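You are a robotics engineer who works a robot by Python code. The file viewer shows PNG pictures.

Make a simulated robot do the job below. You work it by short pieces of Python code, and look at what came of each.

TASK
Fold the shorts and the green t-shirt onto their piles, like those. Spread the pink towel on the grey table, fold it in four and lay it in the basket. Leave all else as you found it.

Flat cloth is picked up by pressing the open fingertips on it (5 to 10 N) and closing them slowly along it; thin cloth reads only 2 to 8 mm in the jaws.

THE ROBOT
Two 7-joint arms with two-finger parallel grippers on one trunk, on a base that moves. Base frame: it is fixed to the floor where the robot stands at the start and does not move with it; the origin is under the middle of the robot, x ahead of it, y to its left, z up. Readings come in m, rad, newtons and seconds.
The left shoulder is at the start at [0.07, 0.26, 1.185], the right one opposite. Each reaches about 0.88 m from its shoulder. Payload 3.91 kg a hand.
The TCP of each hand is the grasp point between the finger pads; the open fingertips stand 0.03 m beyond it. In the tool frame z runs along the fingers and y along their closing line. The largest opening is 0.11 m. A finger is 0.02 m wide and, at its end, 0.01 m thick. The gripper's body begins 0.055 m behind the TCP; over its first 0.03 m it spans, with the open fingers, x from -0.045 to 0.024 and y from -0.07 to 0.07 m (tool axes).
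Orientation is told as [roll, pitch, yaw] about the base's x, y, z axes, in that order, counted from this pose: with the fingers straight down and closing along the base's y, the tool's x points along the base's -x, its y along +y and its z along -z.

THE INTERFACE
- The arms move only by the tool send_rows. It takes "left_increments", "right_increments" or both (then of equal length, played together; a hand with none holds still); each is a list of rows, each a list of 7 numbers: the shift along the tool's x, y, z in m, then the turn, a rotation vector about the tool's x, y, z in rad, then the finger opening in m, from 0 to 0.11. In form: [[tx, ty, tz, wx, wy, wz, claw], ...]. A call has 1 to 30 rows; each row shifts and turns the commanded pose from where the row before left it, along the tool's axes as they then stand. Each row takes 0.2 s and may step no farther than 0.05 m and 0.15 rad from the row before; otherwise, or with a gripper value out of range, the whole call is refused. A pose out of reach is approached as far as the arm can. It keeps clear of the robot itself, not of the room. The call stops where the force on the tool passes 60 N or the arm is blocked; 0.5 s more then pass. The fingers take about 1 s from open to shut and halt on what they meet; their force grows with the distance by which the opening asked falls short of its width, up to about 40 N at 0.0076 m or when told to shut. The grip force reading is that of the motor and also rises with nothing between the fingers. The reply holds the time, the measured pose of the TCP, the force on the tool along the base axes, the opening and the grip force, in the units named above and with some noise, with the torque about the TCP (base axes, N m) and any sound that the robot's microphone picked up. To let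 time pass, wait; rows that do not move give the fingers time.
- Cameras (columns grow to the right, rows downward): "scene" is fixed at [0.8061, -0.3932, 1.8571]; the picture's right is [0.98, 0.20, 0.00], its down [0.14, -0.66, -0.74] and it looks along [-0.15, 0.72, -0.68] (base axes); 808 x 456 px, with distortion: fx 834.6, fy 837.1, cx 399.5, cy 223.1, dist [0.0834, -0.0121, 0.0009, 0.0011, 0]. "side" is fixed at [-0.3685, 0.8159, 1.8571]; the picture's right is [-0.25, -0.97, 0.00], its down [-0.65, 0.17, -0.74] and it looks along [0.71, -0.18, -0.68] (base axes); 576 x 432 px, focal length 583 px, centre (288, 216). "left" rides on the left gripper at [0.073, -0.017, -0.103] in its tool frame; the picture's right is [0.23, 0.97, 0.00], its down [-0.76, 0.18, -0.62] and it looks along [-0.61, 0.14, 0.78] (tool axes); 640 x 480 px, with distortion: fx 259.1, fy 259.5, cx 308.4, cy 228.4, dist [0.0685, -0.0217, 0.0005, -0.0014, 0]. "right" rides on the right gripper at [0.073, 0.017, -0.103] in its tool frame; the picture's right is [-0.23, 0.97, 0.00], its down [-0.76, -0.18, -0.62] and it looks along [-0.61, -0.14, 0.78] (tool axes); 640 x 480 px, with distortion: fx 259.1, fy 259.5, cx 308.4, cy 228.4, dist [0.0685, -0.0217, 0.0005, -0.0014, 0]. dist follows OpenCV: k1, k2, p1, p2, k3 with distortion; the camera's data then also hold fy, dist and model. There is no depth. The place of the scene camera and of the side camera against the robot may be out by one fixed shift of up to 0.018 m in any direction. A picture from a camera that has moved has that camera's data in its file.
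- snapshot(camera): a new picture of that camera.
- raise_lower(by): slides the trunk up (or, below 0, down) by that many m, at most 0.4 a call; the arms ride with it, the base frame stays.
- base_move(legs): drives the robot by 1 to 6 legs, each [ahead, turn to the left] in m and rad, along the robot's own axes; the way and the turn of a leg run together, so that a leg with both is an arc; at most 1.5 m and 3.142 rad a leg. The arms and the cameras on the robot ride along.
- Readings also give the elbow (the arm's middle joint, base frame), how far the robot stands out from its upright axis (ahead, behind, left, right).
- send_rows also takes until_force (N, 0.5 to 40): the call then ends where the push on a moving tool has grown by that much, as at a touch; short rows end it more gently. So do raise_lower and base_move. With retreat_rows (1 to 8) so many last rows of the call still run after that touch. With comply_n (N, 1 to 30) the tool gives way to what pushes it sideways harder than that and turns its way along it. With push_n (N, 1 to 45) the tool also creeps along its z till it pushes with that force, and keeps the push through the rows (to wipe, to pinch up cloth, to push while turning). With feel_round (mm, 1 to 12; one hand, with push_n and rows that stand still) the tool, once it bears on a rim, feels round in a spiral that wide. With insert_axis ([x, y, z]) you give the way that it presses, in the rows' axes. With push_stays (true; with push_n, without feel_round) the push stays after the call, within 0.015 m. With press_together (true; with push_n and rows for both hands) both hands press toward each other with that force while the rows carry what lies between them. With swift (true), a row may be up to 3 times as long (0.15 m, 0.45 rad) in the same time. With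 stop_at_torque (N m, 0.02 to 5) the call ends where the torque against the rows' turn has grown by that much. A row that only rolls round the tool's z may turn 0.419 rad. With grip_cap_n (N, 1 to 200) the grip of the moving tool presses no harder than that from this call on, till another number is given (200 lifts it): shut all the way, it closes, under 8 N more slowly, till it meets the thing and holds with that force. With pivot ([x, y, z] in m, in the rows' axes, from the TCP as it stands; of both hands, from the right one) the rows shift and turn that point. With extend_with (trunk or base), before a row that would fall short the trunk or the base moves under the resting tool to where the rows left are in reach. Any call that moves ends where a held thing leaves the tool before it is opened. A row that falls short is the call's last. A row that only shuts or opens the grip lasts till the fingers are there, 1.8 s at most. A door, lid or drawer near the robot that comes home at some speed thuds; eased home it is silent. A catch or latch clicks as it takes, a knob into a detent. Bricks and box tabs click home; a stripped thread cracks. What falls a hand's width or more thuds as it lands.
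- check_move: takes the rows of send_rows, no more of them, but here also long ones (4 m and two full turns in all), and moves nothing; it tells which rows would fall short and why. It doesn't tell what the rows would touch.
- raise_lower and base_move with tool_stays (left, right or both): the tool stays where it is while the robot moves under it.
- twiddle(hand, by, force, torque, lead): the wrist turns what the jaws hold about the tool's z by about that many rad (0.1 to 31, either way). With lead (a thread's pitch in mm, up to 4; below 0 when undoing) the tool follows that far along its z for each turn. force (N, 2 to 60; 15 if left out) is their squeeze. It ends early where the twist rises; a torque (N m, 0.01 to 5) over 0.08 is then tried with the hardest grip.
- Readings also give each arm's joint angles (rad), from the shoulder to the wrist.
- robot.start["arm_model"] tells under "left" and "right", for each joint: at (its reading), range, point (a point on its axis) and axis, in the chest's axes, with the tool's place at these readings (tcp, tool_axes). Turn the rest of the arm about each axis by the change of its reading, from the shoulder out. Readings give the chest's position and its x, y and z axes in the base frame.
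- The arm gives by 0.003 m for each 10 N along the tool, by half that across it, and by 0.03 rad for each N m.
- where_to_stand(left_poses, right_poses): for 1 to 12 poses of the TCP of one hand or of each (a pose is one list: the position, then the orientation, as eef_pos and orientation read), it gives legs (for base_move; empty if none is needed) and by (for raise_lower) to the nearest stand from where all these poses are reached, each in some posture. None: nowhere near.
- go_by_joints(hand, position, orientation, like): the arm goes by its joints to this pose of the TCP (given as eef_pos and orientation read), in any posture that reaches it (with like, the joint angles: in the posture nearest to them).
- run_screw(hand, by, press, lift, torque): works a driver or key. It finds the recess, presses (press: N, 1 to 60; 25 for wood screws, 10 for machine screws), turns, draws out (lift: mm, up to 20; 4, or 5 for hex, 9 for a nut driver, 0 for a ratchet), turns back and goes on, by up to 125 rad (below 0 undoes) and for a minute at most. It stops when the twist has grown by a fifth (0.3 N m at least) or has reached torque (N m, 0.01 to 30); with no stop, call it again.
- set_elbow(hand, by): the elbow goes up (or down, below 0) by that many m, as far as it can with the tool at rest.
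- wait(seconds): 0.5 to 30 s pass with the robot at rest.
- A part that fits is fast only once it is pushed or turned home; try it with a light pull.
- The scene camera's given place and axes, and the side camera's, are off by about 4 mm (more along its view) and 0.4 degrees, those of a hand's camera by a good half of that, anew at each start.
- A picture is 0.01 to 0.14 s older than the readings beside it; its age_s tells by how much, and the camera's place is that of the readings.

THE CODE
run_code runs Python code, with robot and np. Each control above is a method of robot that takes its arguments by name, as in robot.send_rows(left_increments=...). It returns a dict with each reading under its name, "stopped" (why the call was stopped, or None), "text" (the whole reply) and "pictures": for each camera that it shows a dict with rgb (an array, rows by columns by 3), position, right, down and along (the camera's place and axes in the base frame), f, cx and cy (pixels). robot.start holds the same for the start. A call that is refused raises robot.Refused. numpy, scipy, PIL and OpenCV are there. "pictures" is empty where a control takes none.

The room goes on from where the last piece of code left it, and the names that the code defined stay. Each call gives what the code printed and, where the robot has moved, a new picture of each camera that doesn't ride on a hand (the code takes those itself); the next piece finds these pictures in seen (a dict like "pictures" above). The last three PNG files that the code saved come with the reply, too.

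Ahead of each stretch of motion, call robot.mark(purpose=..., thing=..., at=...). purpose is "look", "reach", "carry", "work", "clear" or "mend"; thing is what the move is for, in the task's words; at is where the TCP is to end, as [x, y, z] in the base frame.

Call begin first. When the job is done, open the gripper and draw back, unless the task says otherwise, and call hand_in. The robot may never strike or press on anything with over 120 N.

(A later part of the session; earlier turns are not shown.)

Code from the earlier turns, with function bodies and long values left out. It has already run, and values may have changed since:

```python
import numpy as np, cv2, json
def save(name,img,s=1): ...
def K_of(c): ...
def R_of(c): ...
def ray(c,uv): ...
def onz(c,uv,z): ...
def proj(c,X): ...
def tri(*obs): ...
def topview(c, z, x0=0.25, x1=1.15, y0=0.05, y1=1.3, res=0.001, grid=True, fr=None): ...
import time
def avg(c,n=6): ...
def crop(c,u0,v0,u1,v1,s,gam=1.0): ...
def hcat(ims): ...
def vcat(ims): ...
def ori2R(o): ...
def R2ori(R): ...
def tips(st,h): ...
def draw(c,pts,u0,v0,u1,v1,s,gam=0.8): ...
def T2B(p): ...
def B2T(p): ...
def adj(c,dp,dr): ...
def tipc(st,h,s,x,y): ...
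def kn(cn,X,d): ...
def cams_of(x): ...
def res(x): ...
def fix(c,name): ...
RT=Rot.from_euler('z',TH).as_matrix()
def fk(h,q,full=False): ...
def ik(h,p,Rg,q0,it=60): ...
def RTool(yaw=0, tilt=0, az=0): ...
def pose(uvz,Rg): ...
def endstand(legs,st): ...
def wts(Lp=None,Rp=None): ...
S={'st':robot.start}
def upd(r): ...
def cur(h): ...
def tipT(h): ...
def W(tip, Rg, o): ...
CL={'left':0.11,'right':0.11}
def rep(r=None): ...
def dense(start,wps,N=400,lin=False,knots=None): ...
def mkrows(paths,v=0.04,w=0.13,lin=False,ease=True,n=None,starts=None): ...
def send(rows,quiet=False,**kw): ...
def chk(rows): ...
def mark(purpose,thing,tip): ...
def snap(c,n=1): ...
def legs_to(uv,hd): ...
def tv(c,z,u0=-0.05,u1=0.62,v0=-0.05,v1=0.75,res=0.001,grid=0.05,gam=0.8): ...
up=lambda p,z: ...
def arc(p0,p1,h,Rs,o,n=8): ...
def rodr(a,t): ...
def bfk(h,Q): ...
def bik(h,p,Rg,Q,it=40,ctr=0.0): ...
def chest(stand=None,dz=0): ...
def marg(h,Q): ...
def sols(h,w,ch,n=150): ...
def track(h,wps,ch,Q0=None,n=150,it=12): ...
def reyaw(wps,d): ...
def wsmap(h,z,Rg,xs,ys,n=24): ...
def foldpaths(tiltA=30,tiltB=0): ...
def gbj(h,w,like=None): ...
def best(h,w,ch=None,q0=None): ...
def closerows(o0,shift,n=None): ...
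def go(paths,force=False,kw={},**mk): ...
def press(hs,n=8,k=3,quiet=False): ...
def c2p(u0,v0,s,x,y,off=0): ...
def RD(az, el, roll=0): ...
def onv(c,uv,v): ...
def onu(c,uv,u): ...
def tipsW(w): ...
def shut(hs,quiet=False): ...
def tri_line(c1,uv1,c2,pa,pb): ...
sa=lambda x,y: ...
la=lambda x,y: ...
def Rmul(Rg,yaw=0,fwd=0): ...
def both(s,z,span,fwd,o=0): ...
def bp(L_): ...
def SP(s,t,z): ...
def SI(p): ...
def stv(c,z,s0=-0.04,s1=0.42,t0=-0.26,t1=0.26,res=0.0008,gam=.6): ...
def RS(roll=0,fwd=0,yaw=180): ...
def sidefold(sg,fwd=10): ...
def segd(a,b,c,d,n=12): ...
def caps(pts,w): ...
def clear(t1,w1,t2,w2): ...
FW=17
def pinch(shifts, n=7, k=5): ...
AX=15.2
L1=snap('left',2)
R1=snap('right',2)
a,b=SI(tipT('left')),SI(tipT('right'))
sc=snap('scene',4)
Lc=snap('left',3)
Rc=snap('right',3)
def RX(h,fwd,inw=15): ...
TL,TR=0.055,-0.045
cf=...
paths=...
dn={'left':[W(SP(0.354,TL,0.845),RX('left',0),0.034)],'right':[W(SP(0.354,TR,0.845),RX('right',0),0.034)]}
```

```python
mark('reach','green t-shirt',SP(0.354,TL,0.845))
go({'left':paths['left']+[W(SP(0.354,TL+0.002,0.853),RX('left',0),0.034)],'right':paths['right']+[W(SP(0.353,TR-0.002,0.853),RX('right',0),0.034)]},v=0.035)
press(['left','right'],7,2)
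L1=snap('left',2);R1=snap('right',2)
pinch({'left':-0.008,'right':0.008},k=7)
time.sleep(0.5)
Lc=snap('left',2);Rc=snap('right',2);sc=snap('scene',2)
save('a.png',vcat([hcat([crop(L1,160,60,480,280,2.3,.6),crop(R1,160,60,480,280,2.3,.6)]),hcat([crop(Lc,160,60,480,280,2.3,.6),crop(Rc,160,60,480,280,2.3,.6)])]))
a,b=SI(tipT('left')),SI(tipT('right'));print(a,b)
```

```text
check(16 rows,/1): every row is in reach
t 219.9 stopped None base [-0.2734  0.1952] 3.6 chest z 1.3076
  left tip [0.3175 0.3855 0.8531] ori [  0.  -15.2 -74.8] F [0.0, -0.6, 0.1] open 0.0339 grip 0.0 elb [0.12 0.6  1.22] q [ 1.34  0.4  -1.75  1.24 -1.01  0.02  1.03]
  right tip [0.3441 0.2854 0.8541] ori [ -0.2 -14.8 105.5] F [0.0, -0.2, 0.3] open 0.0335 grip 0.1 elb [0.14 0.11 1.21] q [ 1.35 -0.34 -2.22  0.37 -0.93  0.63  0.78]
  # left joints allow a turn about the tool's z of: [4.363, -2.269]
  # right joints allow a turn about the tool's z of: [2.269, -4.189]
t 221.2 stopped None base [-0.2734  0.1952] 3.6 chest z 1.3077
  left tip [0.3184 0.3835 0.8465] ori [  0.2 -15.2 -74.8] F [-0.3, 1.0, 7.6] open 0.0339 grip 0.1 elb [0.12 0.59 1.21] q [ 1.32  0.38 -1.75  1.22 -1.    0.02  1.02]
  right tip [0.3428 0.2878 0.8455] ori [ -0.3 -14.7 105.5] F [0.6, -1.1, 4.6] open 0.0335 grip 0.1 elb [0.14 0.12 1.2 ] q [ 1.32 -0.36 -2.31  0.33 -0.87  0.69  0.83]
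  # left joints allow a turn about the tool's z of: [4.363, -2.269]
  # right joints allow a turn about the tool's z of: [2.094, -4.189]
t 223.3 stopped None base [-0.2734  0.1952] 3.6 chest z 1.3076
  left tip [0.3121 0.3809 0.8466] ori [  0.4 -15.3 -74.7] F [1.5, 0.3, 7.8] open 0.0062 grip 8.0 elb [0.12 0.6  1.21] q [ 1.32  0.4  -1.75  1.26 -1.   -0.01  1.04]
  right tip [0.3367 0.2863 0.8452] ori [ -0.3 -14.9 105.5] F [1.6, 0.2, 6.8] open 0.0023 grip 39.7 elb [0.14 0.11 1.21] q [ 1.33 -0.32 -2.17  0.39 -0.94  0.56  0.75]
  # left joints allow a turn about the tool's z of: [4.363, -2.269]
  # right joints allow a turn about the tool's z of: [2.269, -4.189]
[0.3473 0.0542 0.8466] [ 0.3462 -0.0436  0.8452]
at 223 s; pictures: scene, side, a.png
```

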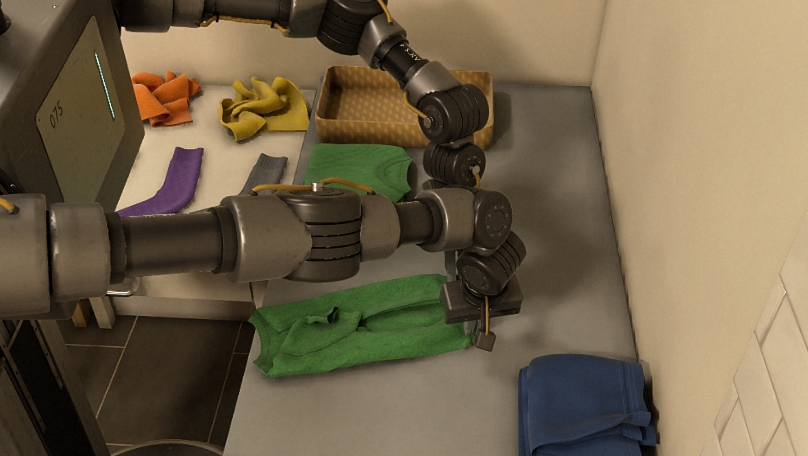

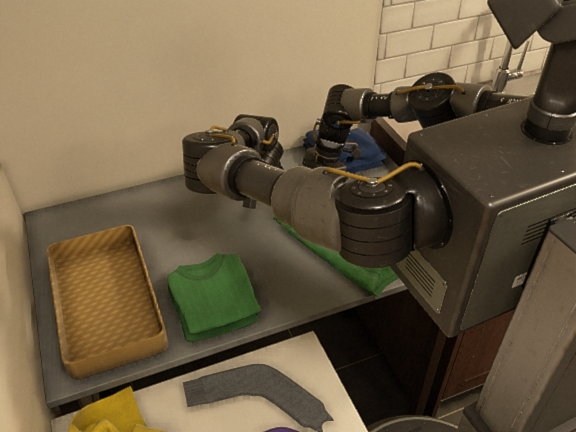

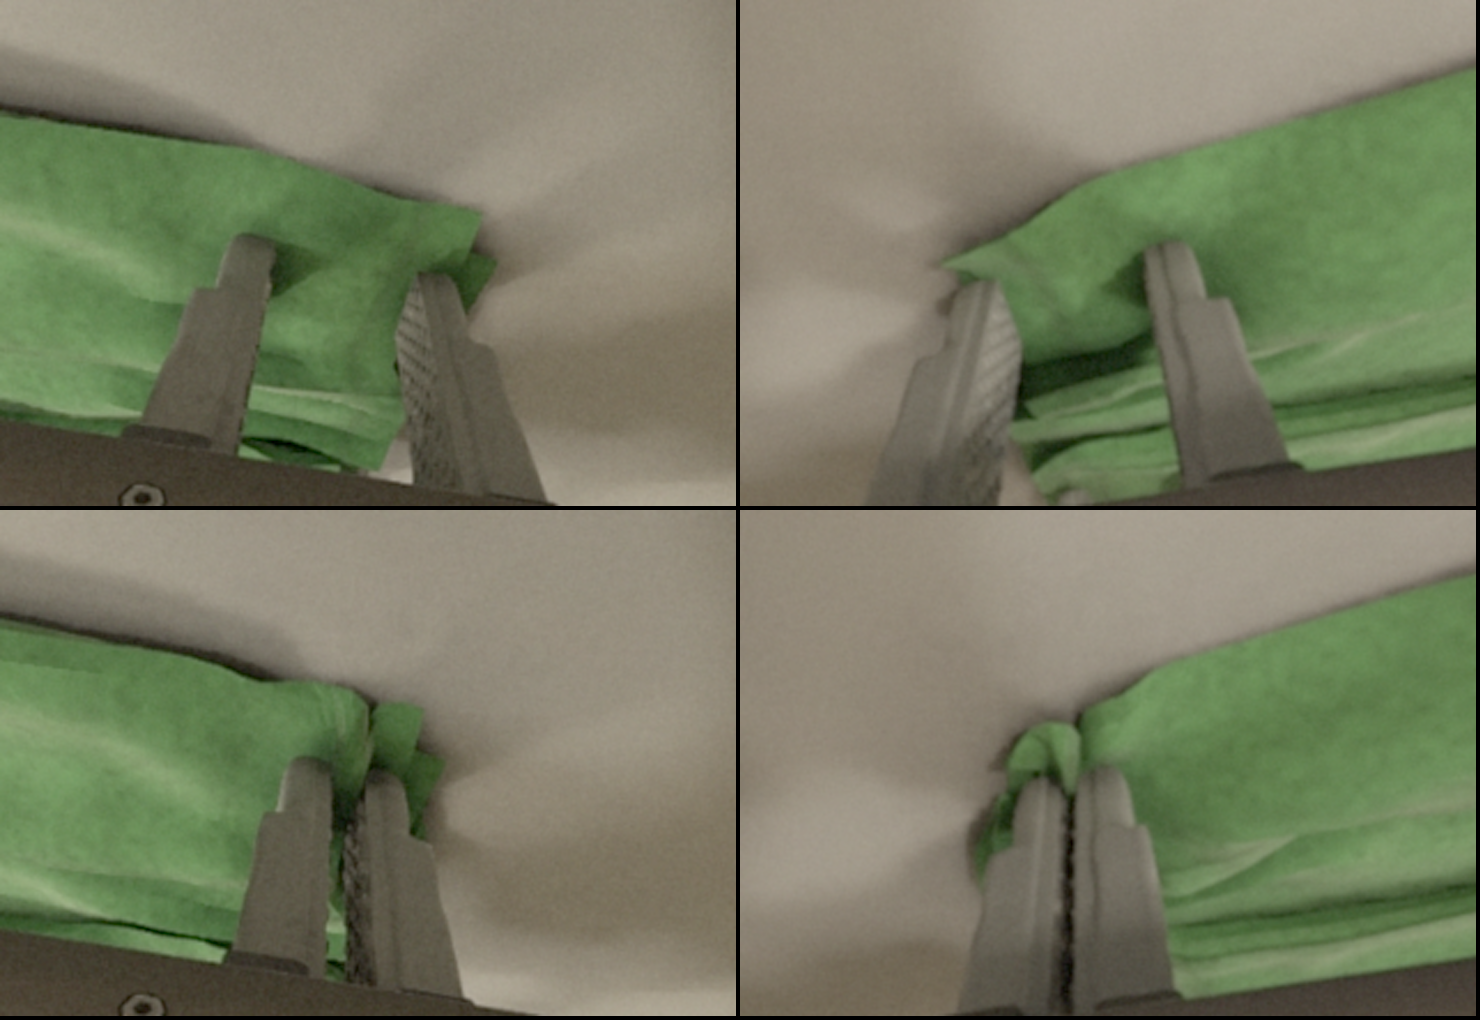

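```python
cf={'left':arc(SP(*a),SP(0.06,TL-0.012,0.866),0.118,lambda t:RX('left',10*t),0),
    'right':arc(SP(*b),SP(0.06,TR-0.008,0.866),0.118,lambda t:RX('right',10*t),0)}
mark('work','green t-shirt',SP(0.06,TL-0.012,0.866))
go({h:cf[h][:5] for h in cf},v=0.025)
Lc=snap('left',2);Rc=snap('right',2);sc=snap('scene',2)
save('a.png',hcat([crop(Lc,100,0,540,300,1.8,.6),crop(Rc,100,0,540,300,1.8,.6)]))
save('b.png',crop(sc,230,230,480,400,5,.6))
```

```text
check(12 rows,/1): every row is in reach
t 226.2 stopped None base [-0.2734  0.1952] 3.6 chest z 1.3091
  left tip [0.1222 0.3223 0.9668] ori [  6.  -14.9 -76.7] F [-0.2, -0.5, 0.1] open 0.0059 grip 6.6 elb [0.13 0.61 1.3 ] q [ 1.56  0.43 -1.81  2.31 -1.19 -0.38  1.99]
  right tip [0.1466 0.2285 0.966 ] ori [ -6.1 -14.9 106.5] F [-0.1, -0.2, 0.5] open 0.0023 grip 39.8 elb [ 0.19 -0.08  1.28] q [ 1.5   0.19 -1.7   2.   -1.2  -0.22  1.55]
  # left joints allow a turn about the tool's z of: [4.887, -0.873]
  # right joints allow a turn about the tool's z of: [1.396, -4.712]
at 227 s; pictures: scene, side, a.png, b.png
```

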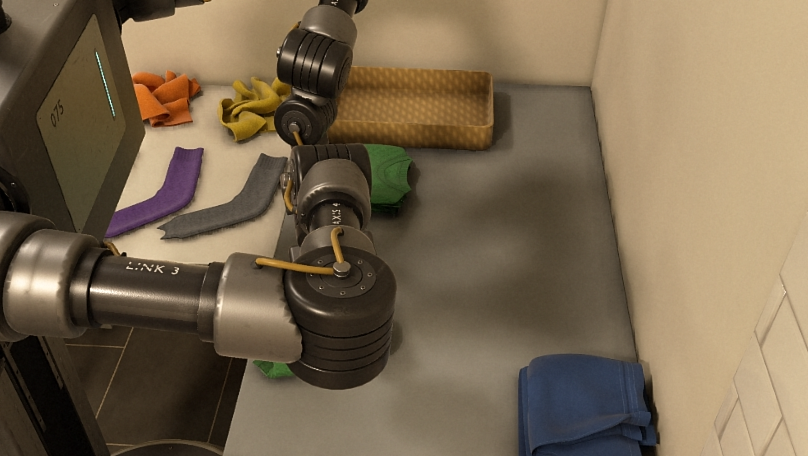

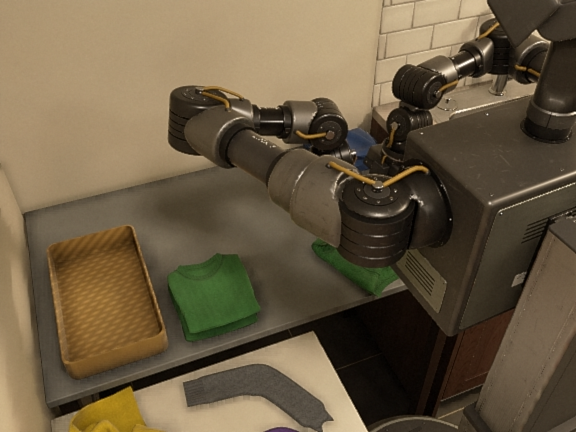

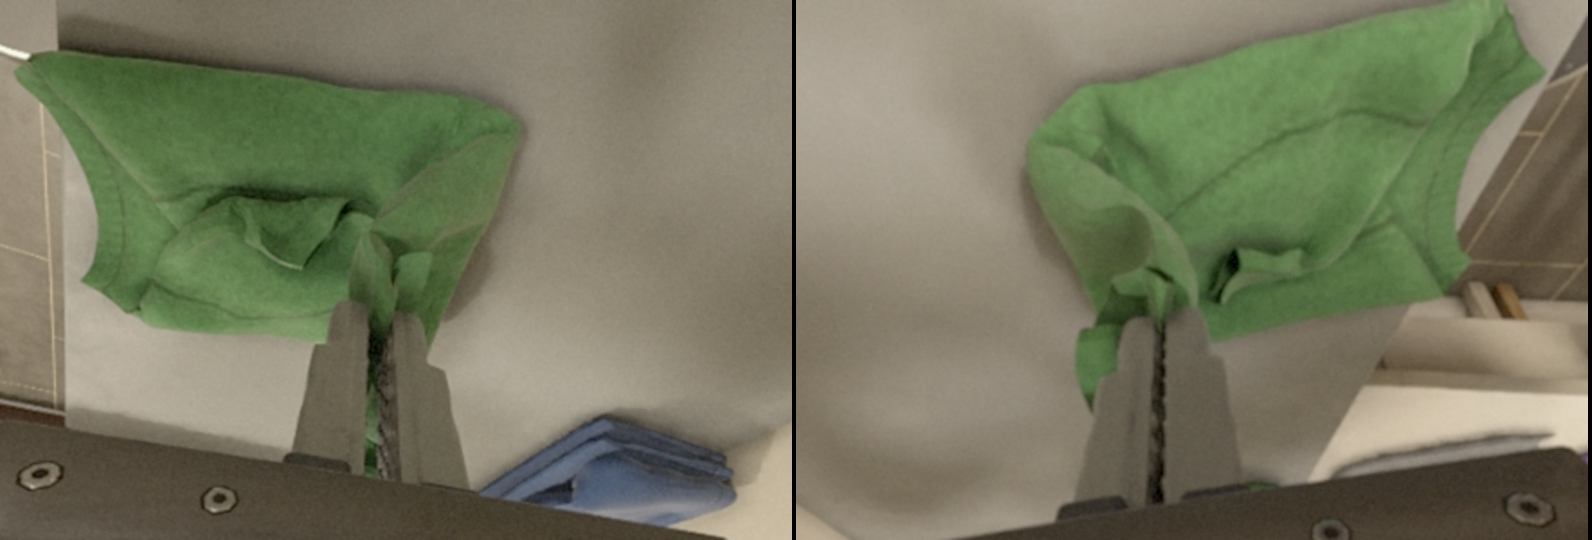

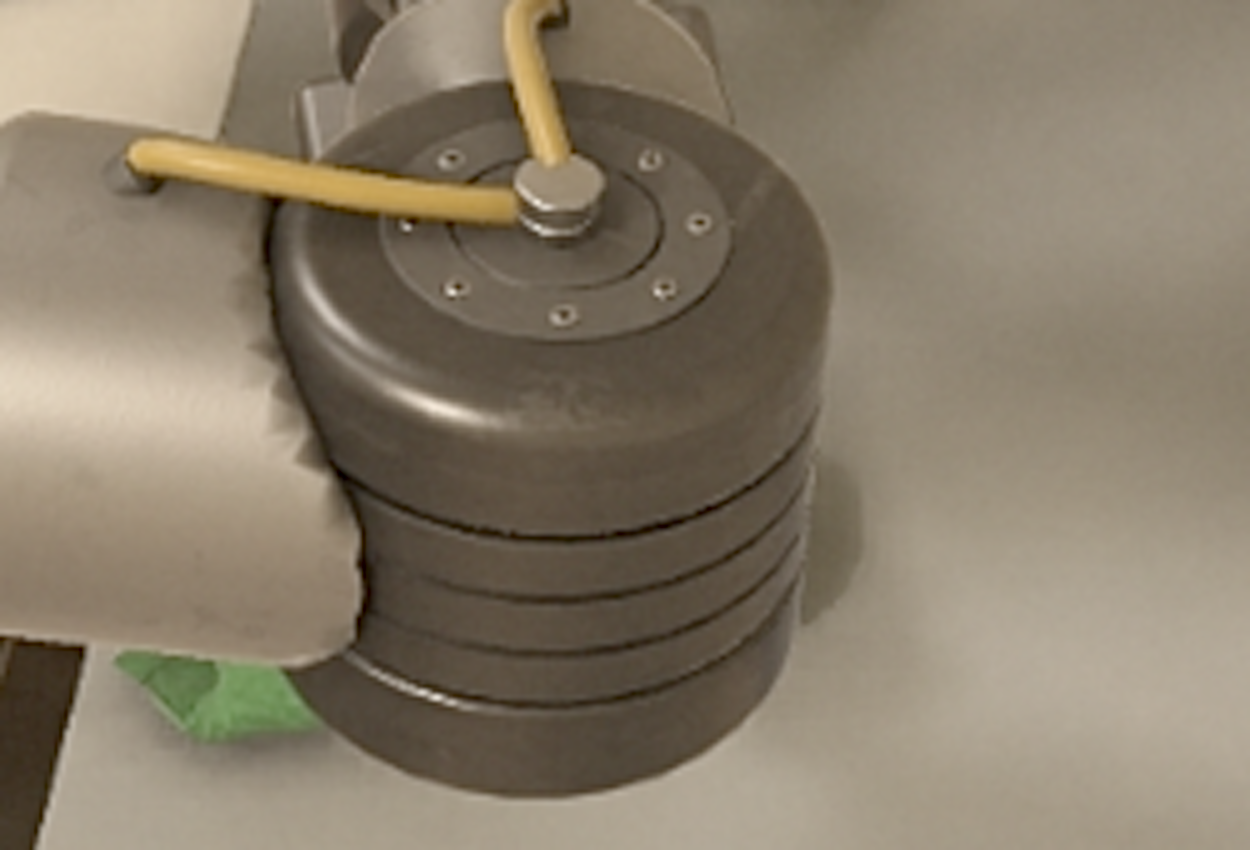

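```python
print(CL)
for h in cf:
    print(h,len(cf[h]), tipT(h))
    print(cf[h][5:][0])
```

```text
{'left': 0.0, 'right': 0.0}
left 8 [0.1222 0.3223 0.9668]
(array([0.487 , 0.4558, 0.9753]), array([[-0.3463,  0.9126,  0.2172],
       [ 0.9023,  0.3874, -0.189 ],
       [-0.2566,  0.1305, -0.9577]]), 0)
right 8 [0.1466 0.2285 0.966 ]
(array([0.5305, 0.3528, 0.9751]), array([[ 0.4085, -0.9126,  0.0149],
       [-0.8759, -0.3874,  0.2875],
       [-0.2566, -0.1305, -0.9577]]), 0)
at 227 s; pictures: none, as the robot has not moved
```

```python
mark('work','green t-shirt',SP(0.06,0.0,0.866))
r=go({h:cf[h][5:] for h in cf},v=0.025)
for h in cf: print(h,tipT(h))
L=snap('left');Rr=snap('right')
save('a',hcat([L['rgb'],Rr['rgb']]),1)
sc=snap('scene');sd=snap('side')
save('b',stv(sc,0.85,-0.05,0.45,-0.2,0.2,0.0007),1)
```

```text
check(8 rows,/1): every row is in reach
t 228.6 stopped None base [-0.2734  0.1952] 3.6 chest z 1.3084
  left tip [0.0376 0.2947 0.8657] ori [ 10.4 -14.7 -77.3] F [0.0, -0.8, 0.8] open 0.0059 grip 6.9 elb [0.15 0.51 1.22] q [ 1.38  0.13 -2.15  2.34 -1.17 -0.86  2.3 ]
  right tip [0.0639 0.2011 0.8652] ori [-10.7 -14.8 107.8] F [-0.2, -0.4, 0.4] open 0.0023 grip 40.1 elb [ 0.18 -0.08  1.18] q [ 1.26  0.18 -1.89  2.15 -1.14 -0.67  1.61]
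  # left joints allow a turn about the tool's z of: [5.236, -0.698]
  # right joints allow a turn about the tool's z of: [1.396, -4.712]
left [0.0376 0.2947 0.8657]
right [0.0639 0.2011 0.8652]
Traceback (most recent call last):
  File "code86", line 5, in <module>
    save('a',hcat([L['rgb'],Rr['rgb']]),1)
    ~~~~^^^^^^^^^^^^^^^^^^^^^^^^^^^^^^^^^^
  File "code1", line 17, in save
    im.save(name)
    ~~~~~~~^^^^^^
ValueError: unknown file extension:
at 229 s; pictures: scene, side
```

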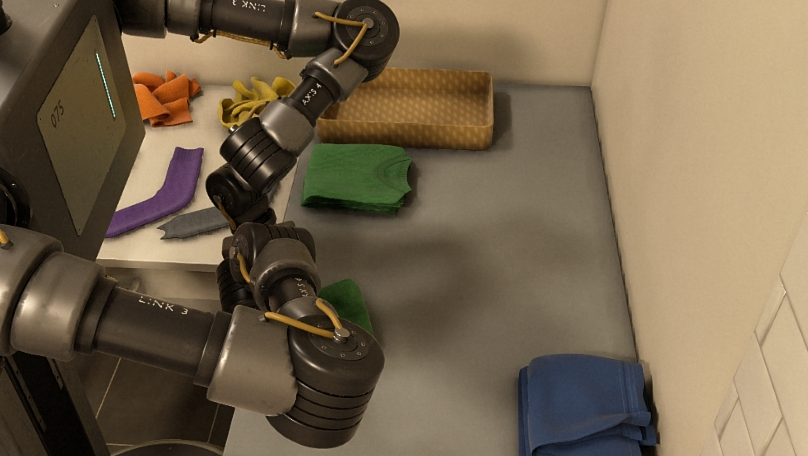

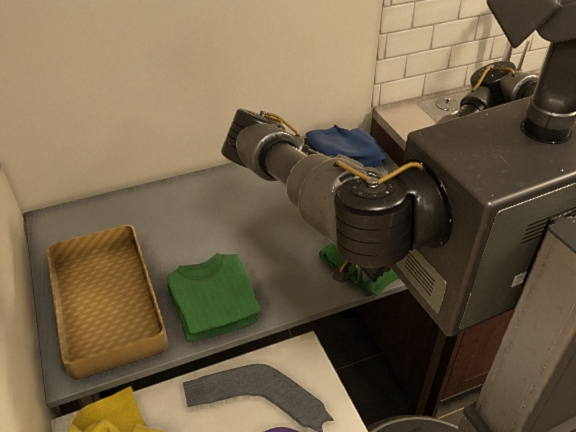

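```python
save('a.png',hcat([L['rgb'],Rr['rgb']]),1)
sc=snap('scene');sd=snap('side')
save('b.png',hcat([crop(sd,300,210,420,320,6),crop(sc,260,250,420,360,6)]),1)
```

```text
at 232 s; pictures: a.png, b.png
```

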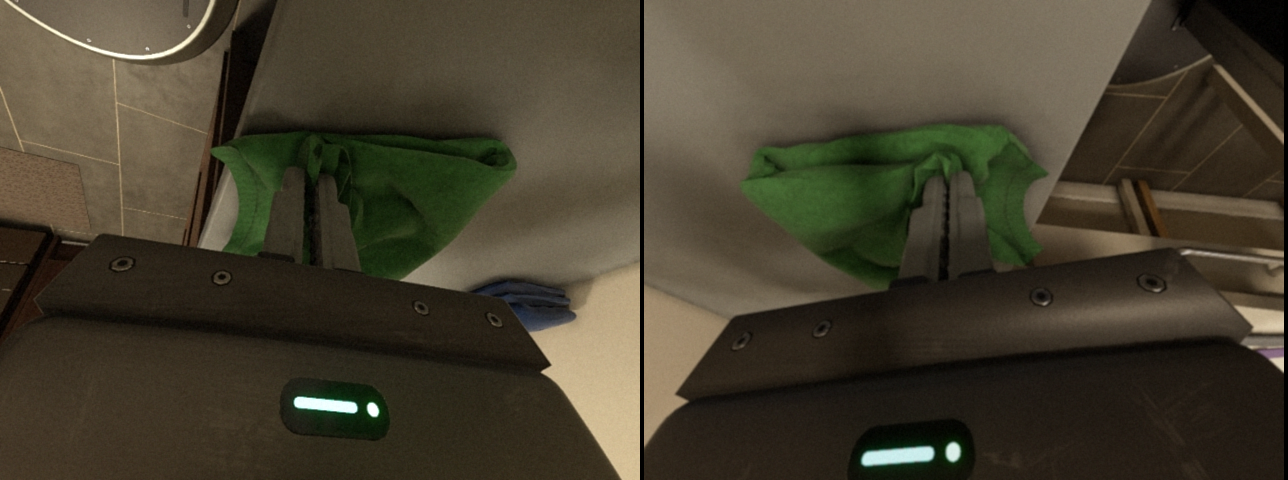

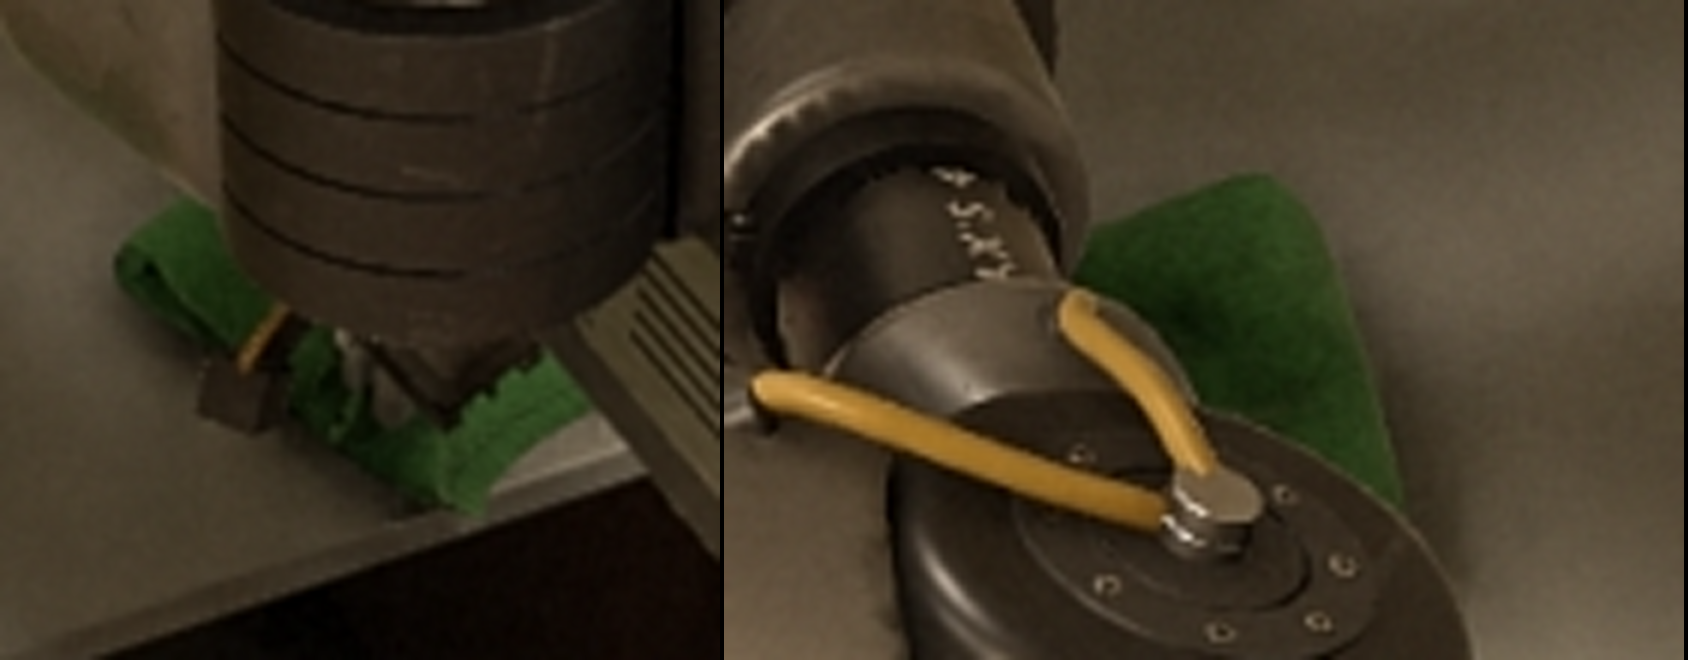

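```python
save('a.png',hcat([stv(L,0.855,-0.04,0.28,-0.14,0.14,0.0005),stv(Rr,0.855,-0.04,0.28,-0.14,0.14,0.0005)]),1)
save('b.png',hcat([crop(L,200,110,530,290,3,0.6),crop(Rr,80,100,420,300,3,0.6)]),1)
for px,z in [((212,151),0.841),((515,165),0.858),((505,142),0.845)]: print('L',SI(B2T(onz(L,px,z))) if False else None)
```

```text
L None
L None
L None
at 232 s; pictures: a.png
```

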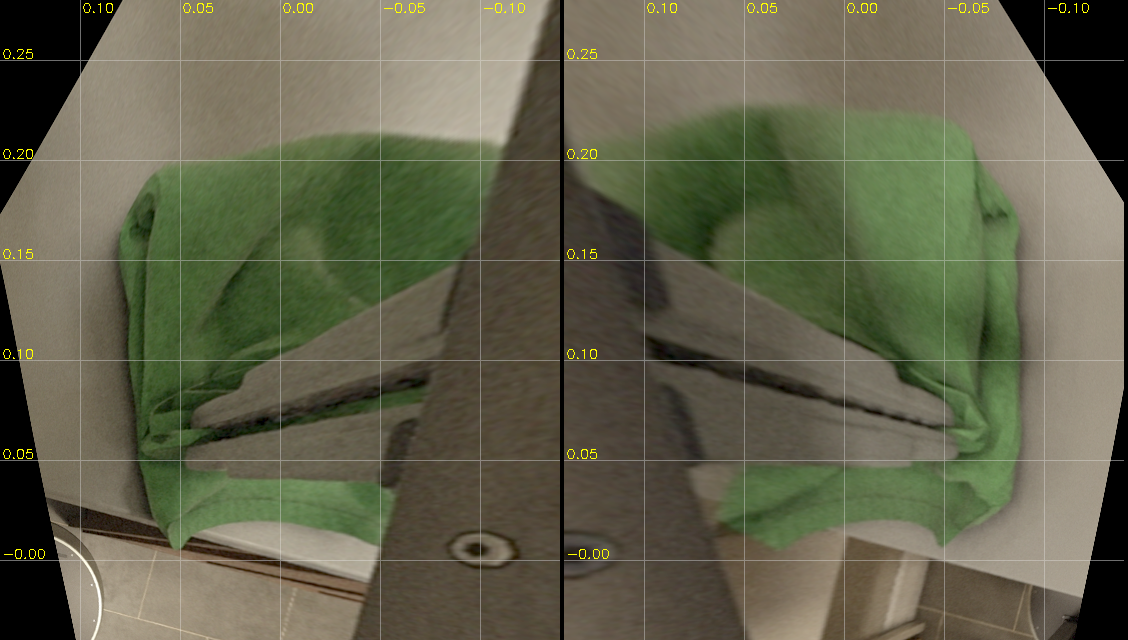

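```python
mark('clear','green t-shirt',SP(0.05,0.0,0.96))
CL['left']=0.005;CL['right']=0.002
P={}
for h,t in (('left',TL-0.012),('right',TR-0.008)):
    P[h]=[W(SP(0.052,t,0.866),RX(h,10),0.022),W(SP(0.046,t,0.870),RX(h,10),0.034),W(SP(0.046,t,0.90),RX(h,10),0.036),W(SP(0.06,t+(0.02 if h=='left' else -0.02),0.96),RX(h,5),0.04)]
r=go(P,v=0.015)
L=snap('left');Rr=snap('right')
save('a.png',hcat([L['rgb'],Rr['rgb']]),1)
save('b.png',hcat([stv(L,0.855,-0.04,0.28,-0.14,0.14,0.0005),stv(Rr,0.855,-0.04,0.28,-0.14,0.14,0.0005)]),1)
```

```text
check(9 rows,/1): left hand would fall short: row 8 (row 8: joint 3, 4 at its end (1 is at the shoulder); short by 0.015 m and 0.017 rad; the last pose is in reach with the trunk moved by 0.05 m; with extend_with the robot looks for a place from which the rows are in reach)
NOT SENT
at 233 s; pictures: scene, side, a.png, b.png
```

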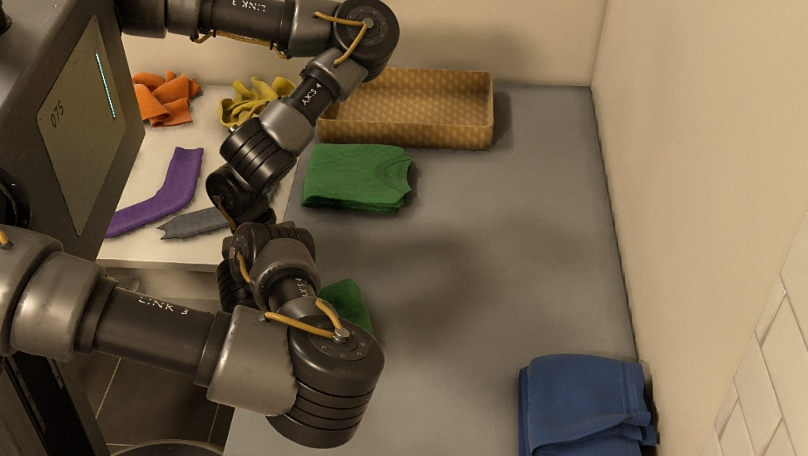

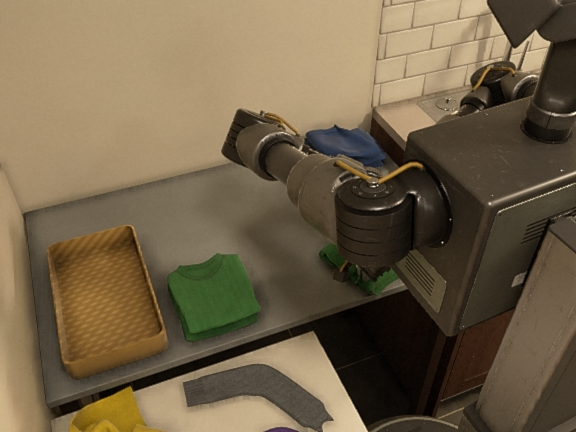

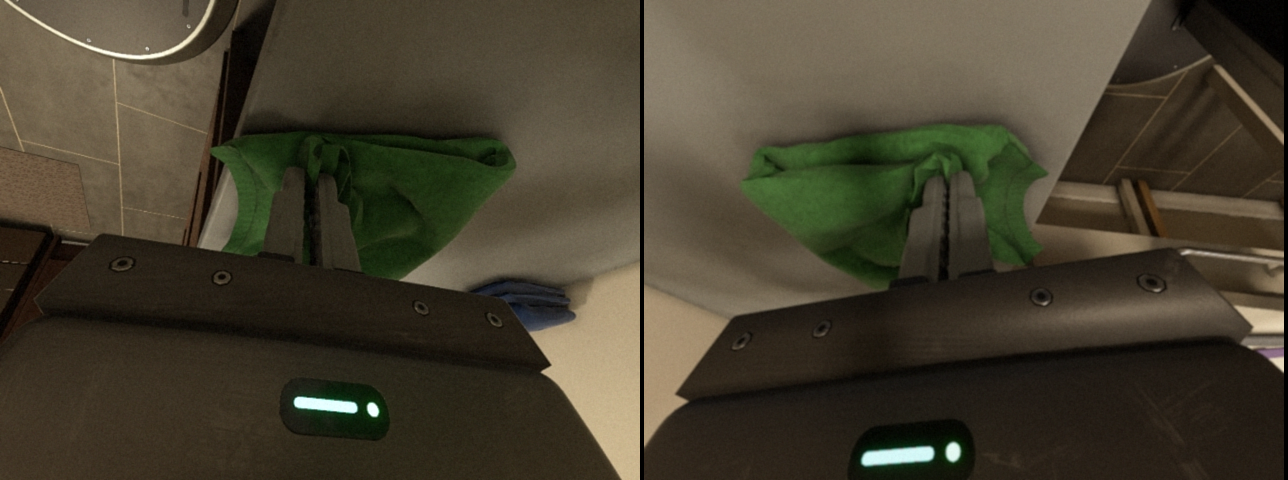

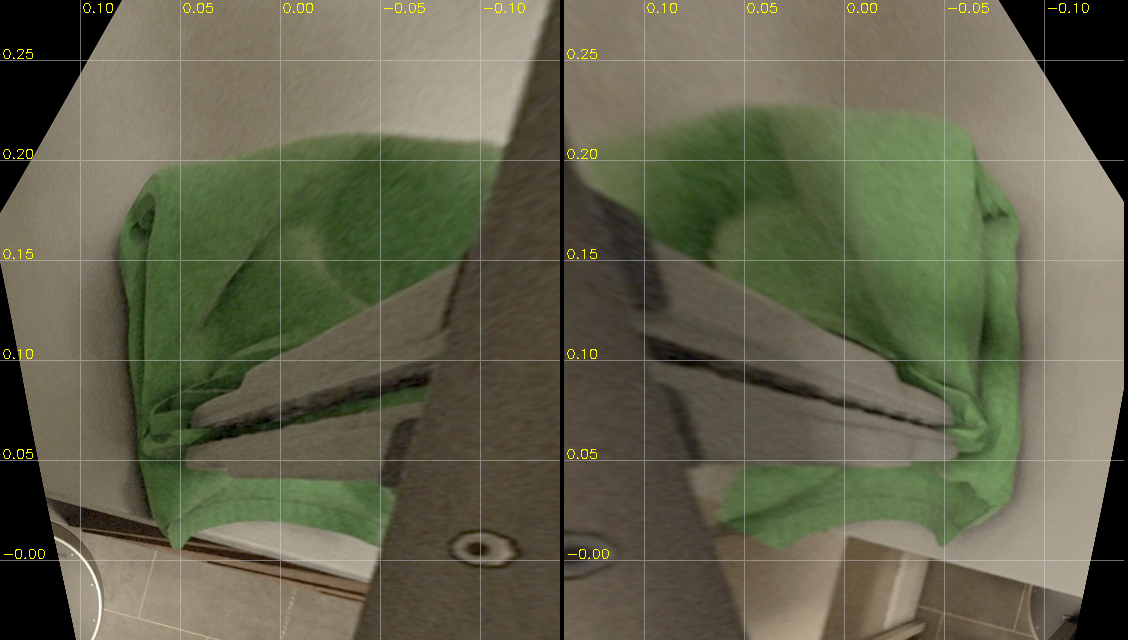

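```python
P={}
for h,t in (('left',TL-0.012),('right',TR-0.008)):
    P[h]=[W(SP(0.052,t,0.866),RX(h,10),0.022),W(SP(0.046,t,0.870),RX(h,10),0.034),W(SP(0.05,t,0.90),RX(h,8),0.036),W(SP(0.11,t+(0.02 if h=='left' else -0.02),0.96),RX(h,0),0.04)]
r=go(P,v=0.015)
L=snap('left');Rr=snap('right')
save('a.png',hcat([L['rgb'],Rr['rgb']]),1)
save('b.png',hcat([stv(L,0.855,-0.04,0.28,-0.14,0.14,0.0005),stv(Rr,0.855,-0.04,0.28,-0.14,0.14,0.0005)]),1)
```

```text
check(11 rows,/1): every row is in reach
t 238.3 stopped None base [-0.2734  0.1952] 3.6 chest z 1.3083
  left tip [0.0813 0.3263 0.9608] ori [ -0.1 -14.8 -74.7] F [-0.4, -0.4, 0.1] open 0.0382 grip 0.0 elb [0.13 0.61 1.31] q [ 1.62  0.44 -1.92  2.38 -1.07 -0.34  2.04]
  right tip [0.1162 0.1976 0.9601] ori [ -0.2 -14.8 105.7] F [0.0, -0.5, 0.4] open 0.0382 grip 0.1 elb [ 0.19 -0.1   1.27] q [ 1.49  0.25 -1.71  2.08 -1.21 -0.15  1.57]
  # left joints allow a turn about the tool's z of: [5.061, -0.873]
  # right joints allow a turn about the tool's z of: [1.396, -4.538]
at 238 s; pictures: scene, side, a.png, b.png
```

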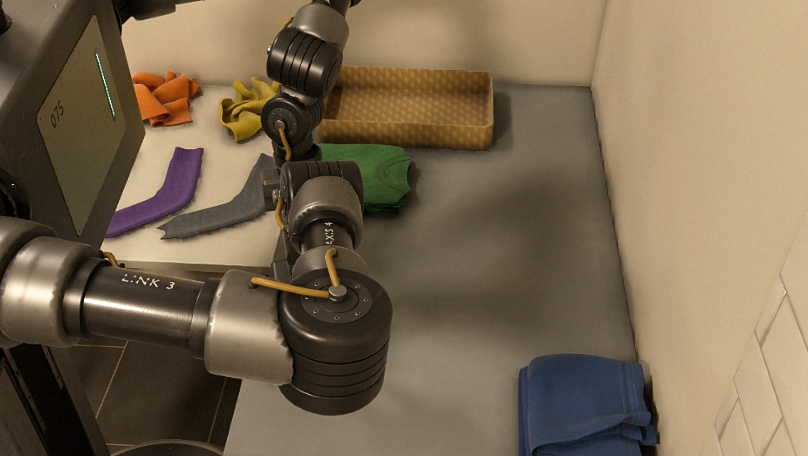

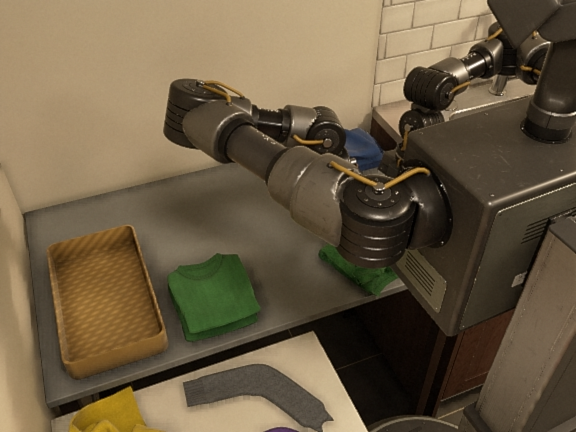

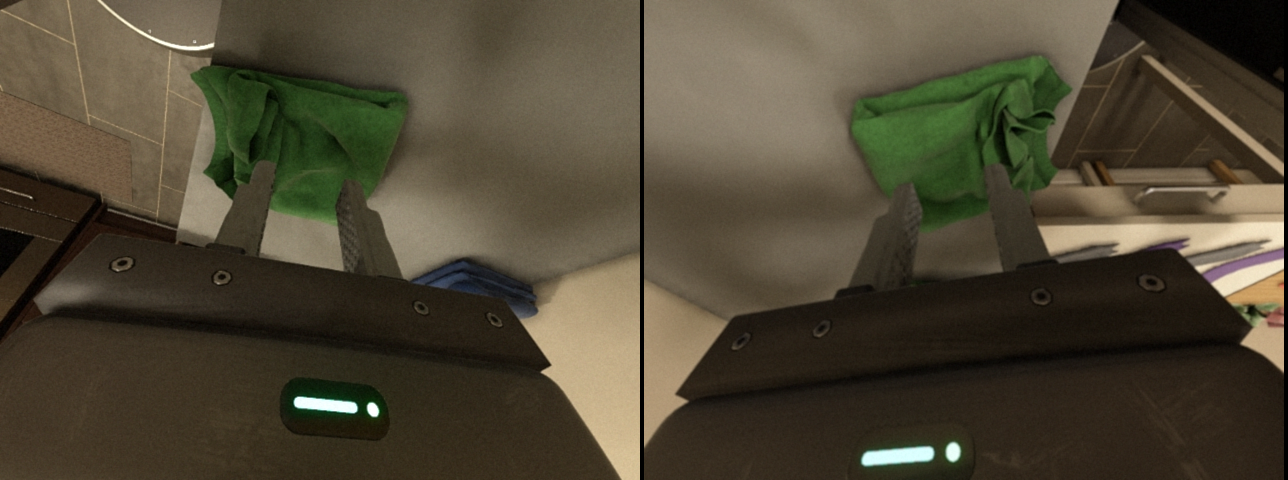

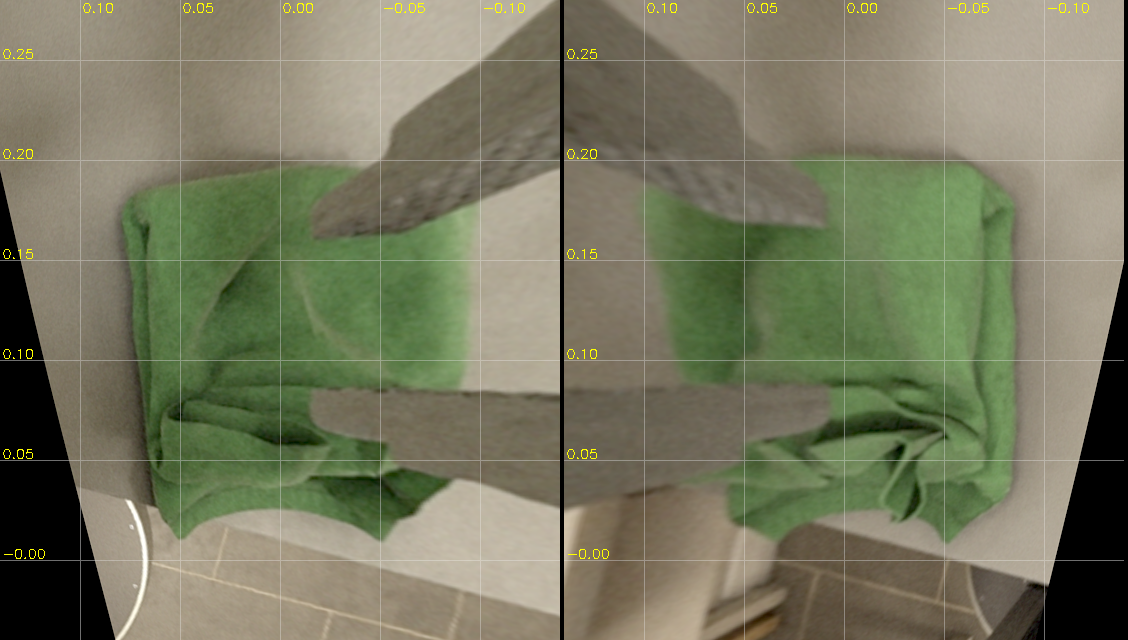

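```python
sd=snap('side')
save('a.png',hcat([crop(L,180,50,420,240,4,0.6),crop(Rr,200,40,440,230,4,0.6)]),1)
save('b.png',crop(sd,305,230,410,305,10,0.6),1)
```

```text
at 238 s; pictures: a.png, b.png
```

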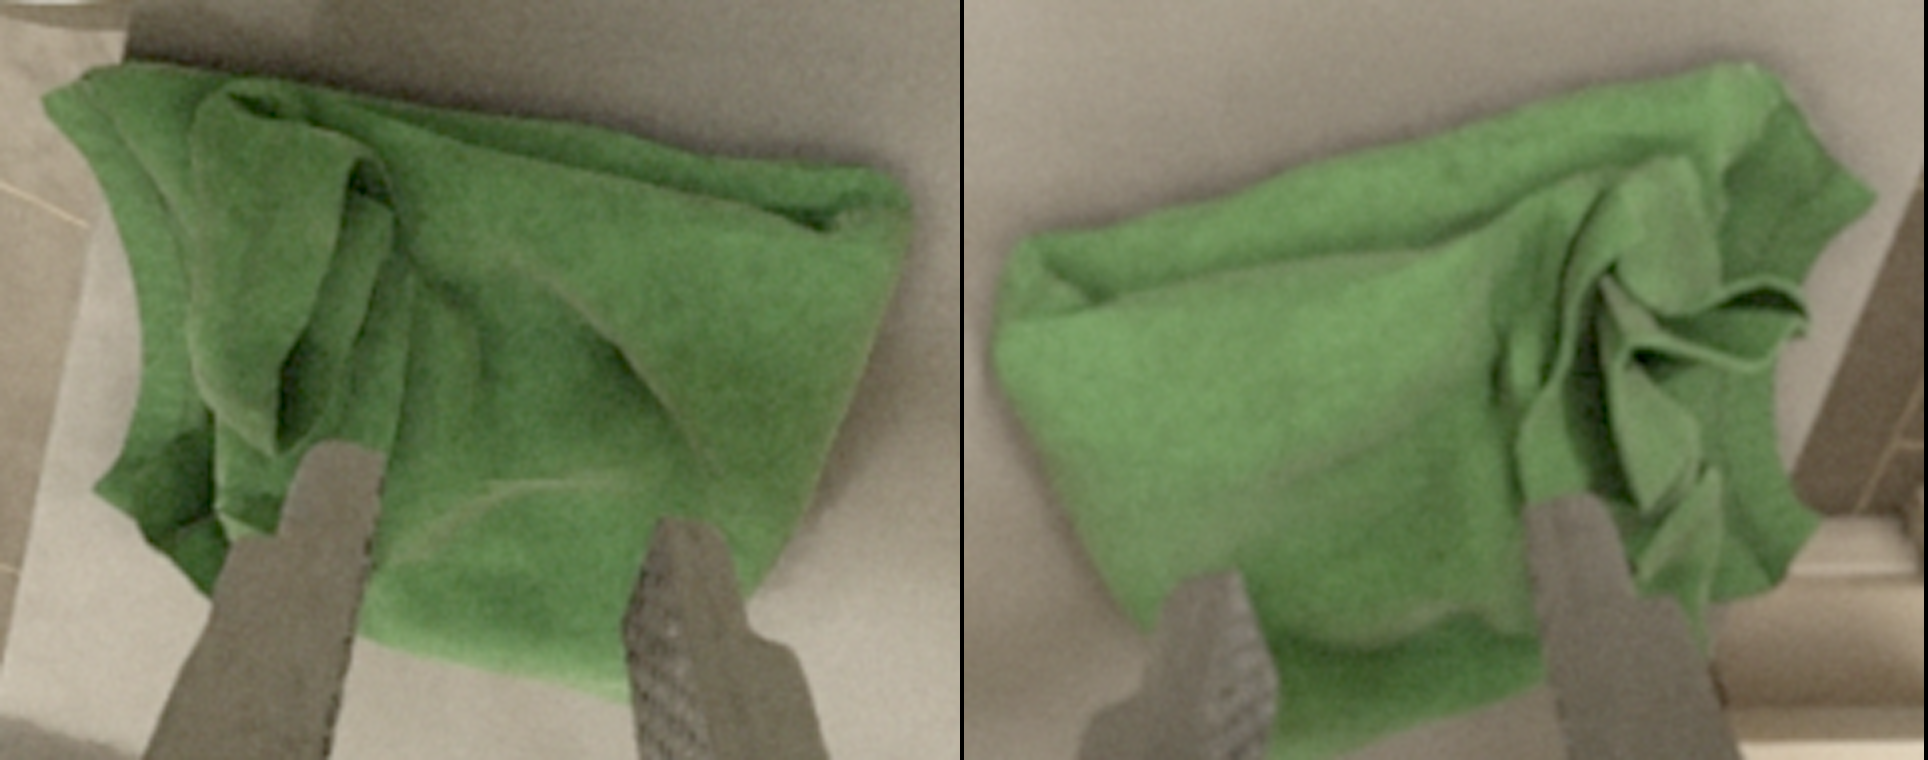

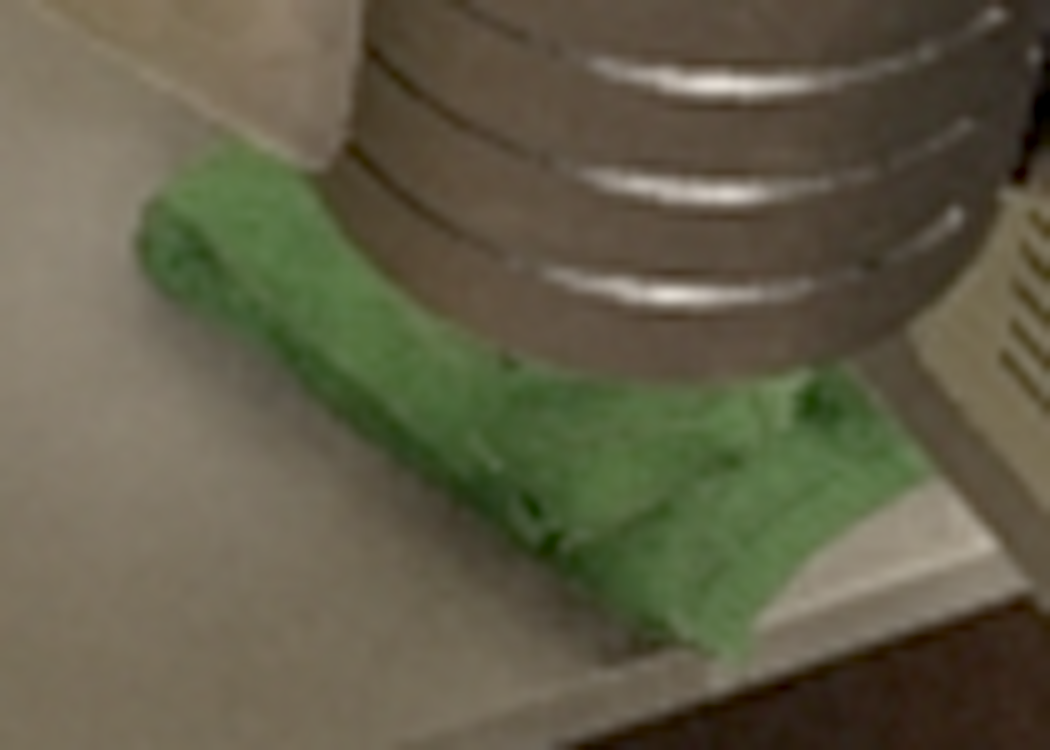

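```python
print(RT.T@RX('left',10) if 'RT' in globals() else '')
```

```text
[[-0.2099  0.9504  0.2297]
 [ 0.9439  0.2582 -0.2058]
 [-0.2549  0.1736 -0.9513]]
at 238 s; pictures: none, as the robot has not moved
```

```python
print([k for k in S['st'].keys()])
qL=np.array(S['st']['left_joints'] if 'left_joints' in S['st'] else [1.62,0.44,-1.92,2.38,-1.07,-0.34,2.04])
def RG(yaw,fwd,inw=0): return Rmul(RTool(270,inw,-90),yaw,fwd)
def plan(ft,zt=0.895):
    w=[W(SP(0.182,0,0.90),RG(AX,-7),0.04),W(SP(0.182,0,0.842),RG(AX,-7),0.04),W(SP(0.198,0,0.842),RG(AX,-14),0.0),W(SP(0.17,0,0.92),RG(AX,-10),0),W(SP(0.16,0,1.0),RG(AX,0),0),W(SP(0.17,0.0,1.07),RG(AX,10),0),
       W([0.2,0.45,1.09],RG(8,15),0),W([0.24,0.622,1.08],RG(0,20),0),W([0.19,0.622,1.02],RG(0,ft*0.55),0),W([0.12,0.622,0.945],RG(0,ft*0.85),0),W([0.058,0.622,zt],RG(0,ft),0),W([0.02,0.622,zt+0.02],RG(0,ft),0)]
    return w
for stand,dz in [(None,0),(None,0.05),(None,0.1),(None,0.15),((-0.33,0.19,3.6),0.123),((-0.33,0.19,3.6),0.2),((-0.27,0.195,25),0.2),((-0.27,0.195,-20),0.123),((-0.27,0.195,-20),0.2),((-0.349,0.291,0),0.2)]:
    out=[]
    for ft in (45,60,75):
        w=plan(ft);t=track('left',w,chest(stand,dz),None,150)
        out.append(None if t is None else round(t[0],2))
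    print(stand,dz,out)
```

```text
['stopped', 'text', 'time', 'left_eef_pos', 'left_orientation', 'left_ft_force', 'left_ft_torque', 'left_opening', 'left_grip_force', 'left_joint angles', 'left_elbow', 'right_eef_pos', 'right_orientation', 'right_ft_force', 'right_ft_torque', 'right_opening', 'right_grip_force', 'right_joint angles', 'right_elbow', "left joints allow a turn about the tool's z of", "right joints allow a turn about the tool's z of", 'trunk travel left (down, up)', 'robot x, y, heading', 'stands out', 'chest position', 'chest axes', 'pictures']
None 0 [np.float64(0.05), np.float64(0.05), np.float64(-0.01)]
None 0.05 [np.float64(0.2), np.float64(0.08), np.float64(0.01)]
None 0.1 [np.float64(0.29), np.float64(0.1), np.float64(0.03)]
None 0.15 [np.float64(0.27), np.float64(0.12), np.float64(0.04)]
(-0.33, 0.19, 3.6) 0.123 [np.float64(0.14), np.float64(0.21), np.float64(0.04)]
(-0.33, 0.19, 3.6) 0.2 [np.float64(0.29), np.float64(0.2), np.float64(0.05)]
(-0.27, 0.195, 25) 0.2 [np.float64(-0.11), np.float64(-0.12), np.float64(-0.12)]
(-0.27, 0.195, -20) 0.123 [np.float64(-0.09), np.float64(-0.21), np.float64(-0.29)]
(-0.27, 0.195, -20) 0.2 [np.float64(-0.18), np.float64(-0.28), np.float64(-0.35)]
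(-0.349, 0.291, 0) 0.2 [np.float64(0.06), np.float64(0.06), np.float64(0.04)]
at 238 s; pictures: none, as the robot has not moved
```

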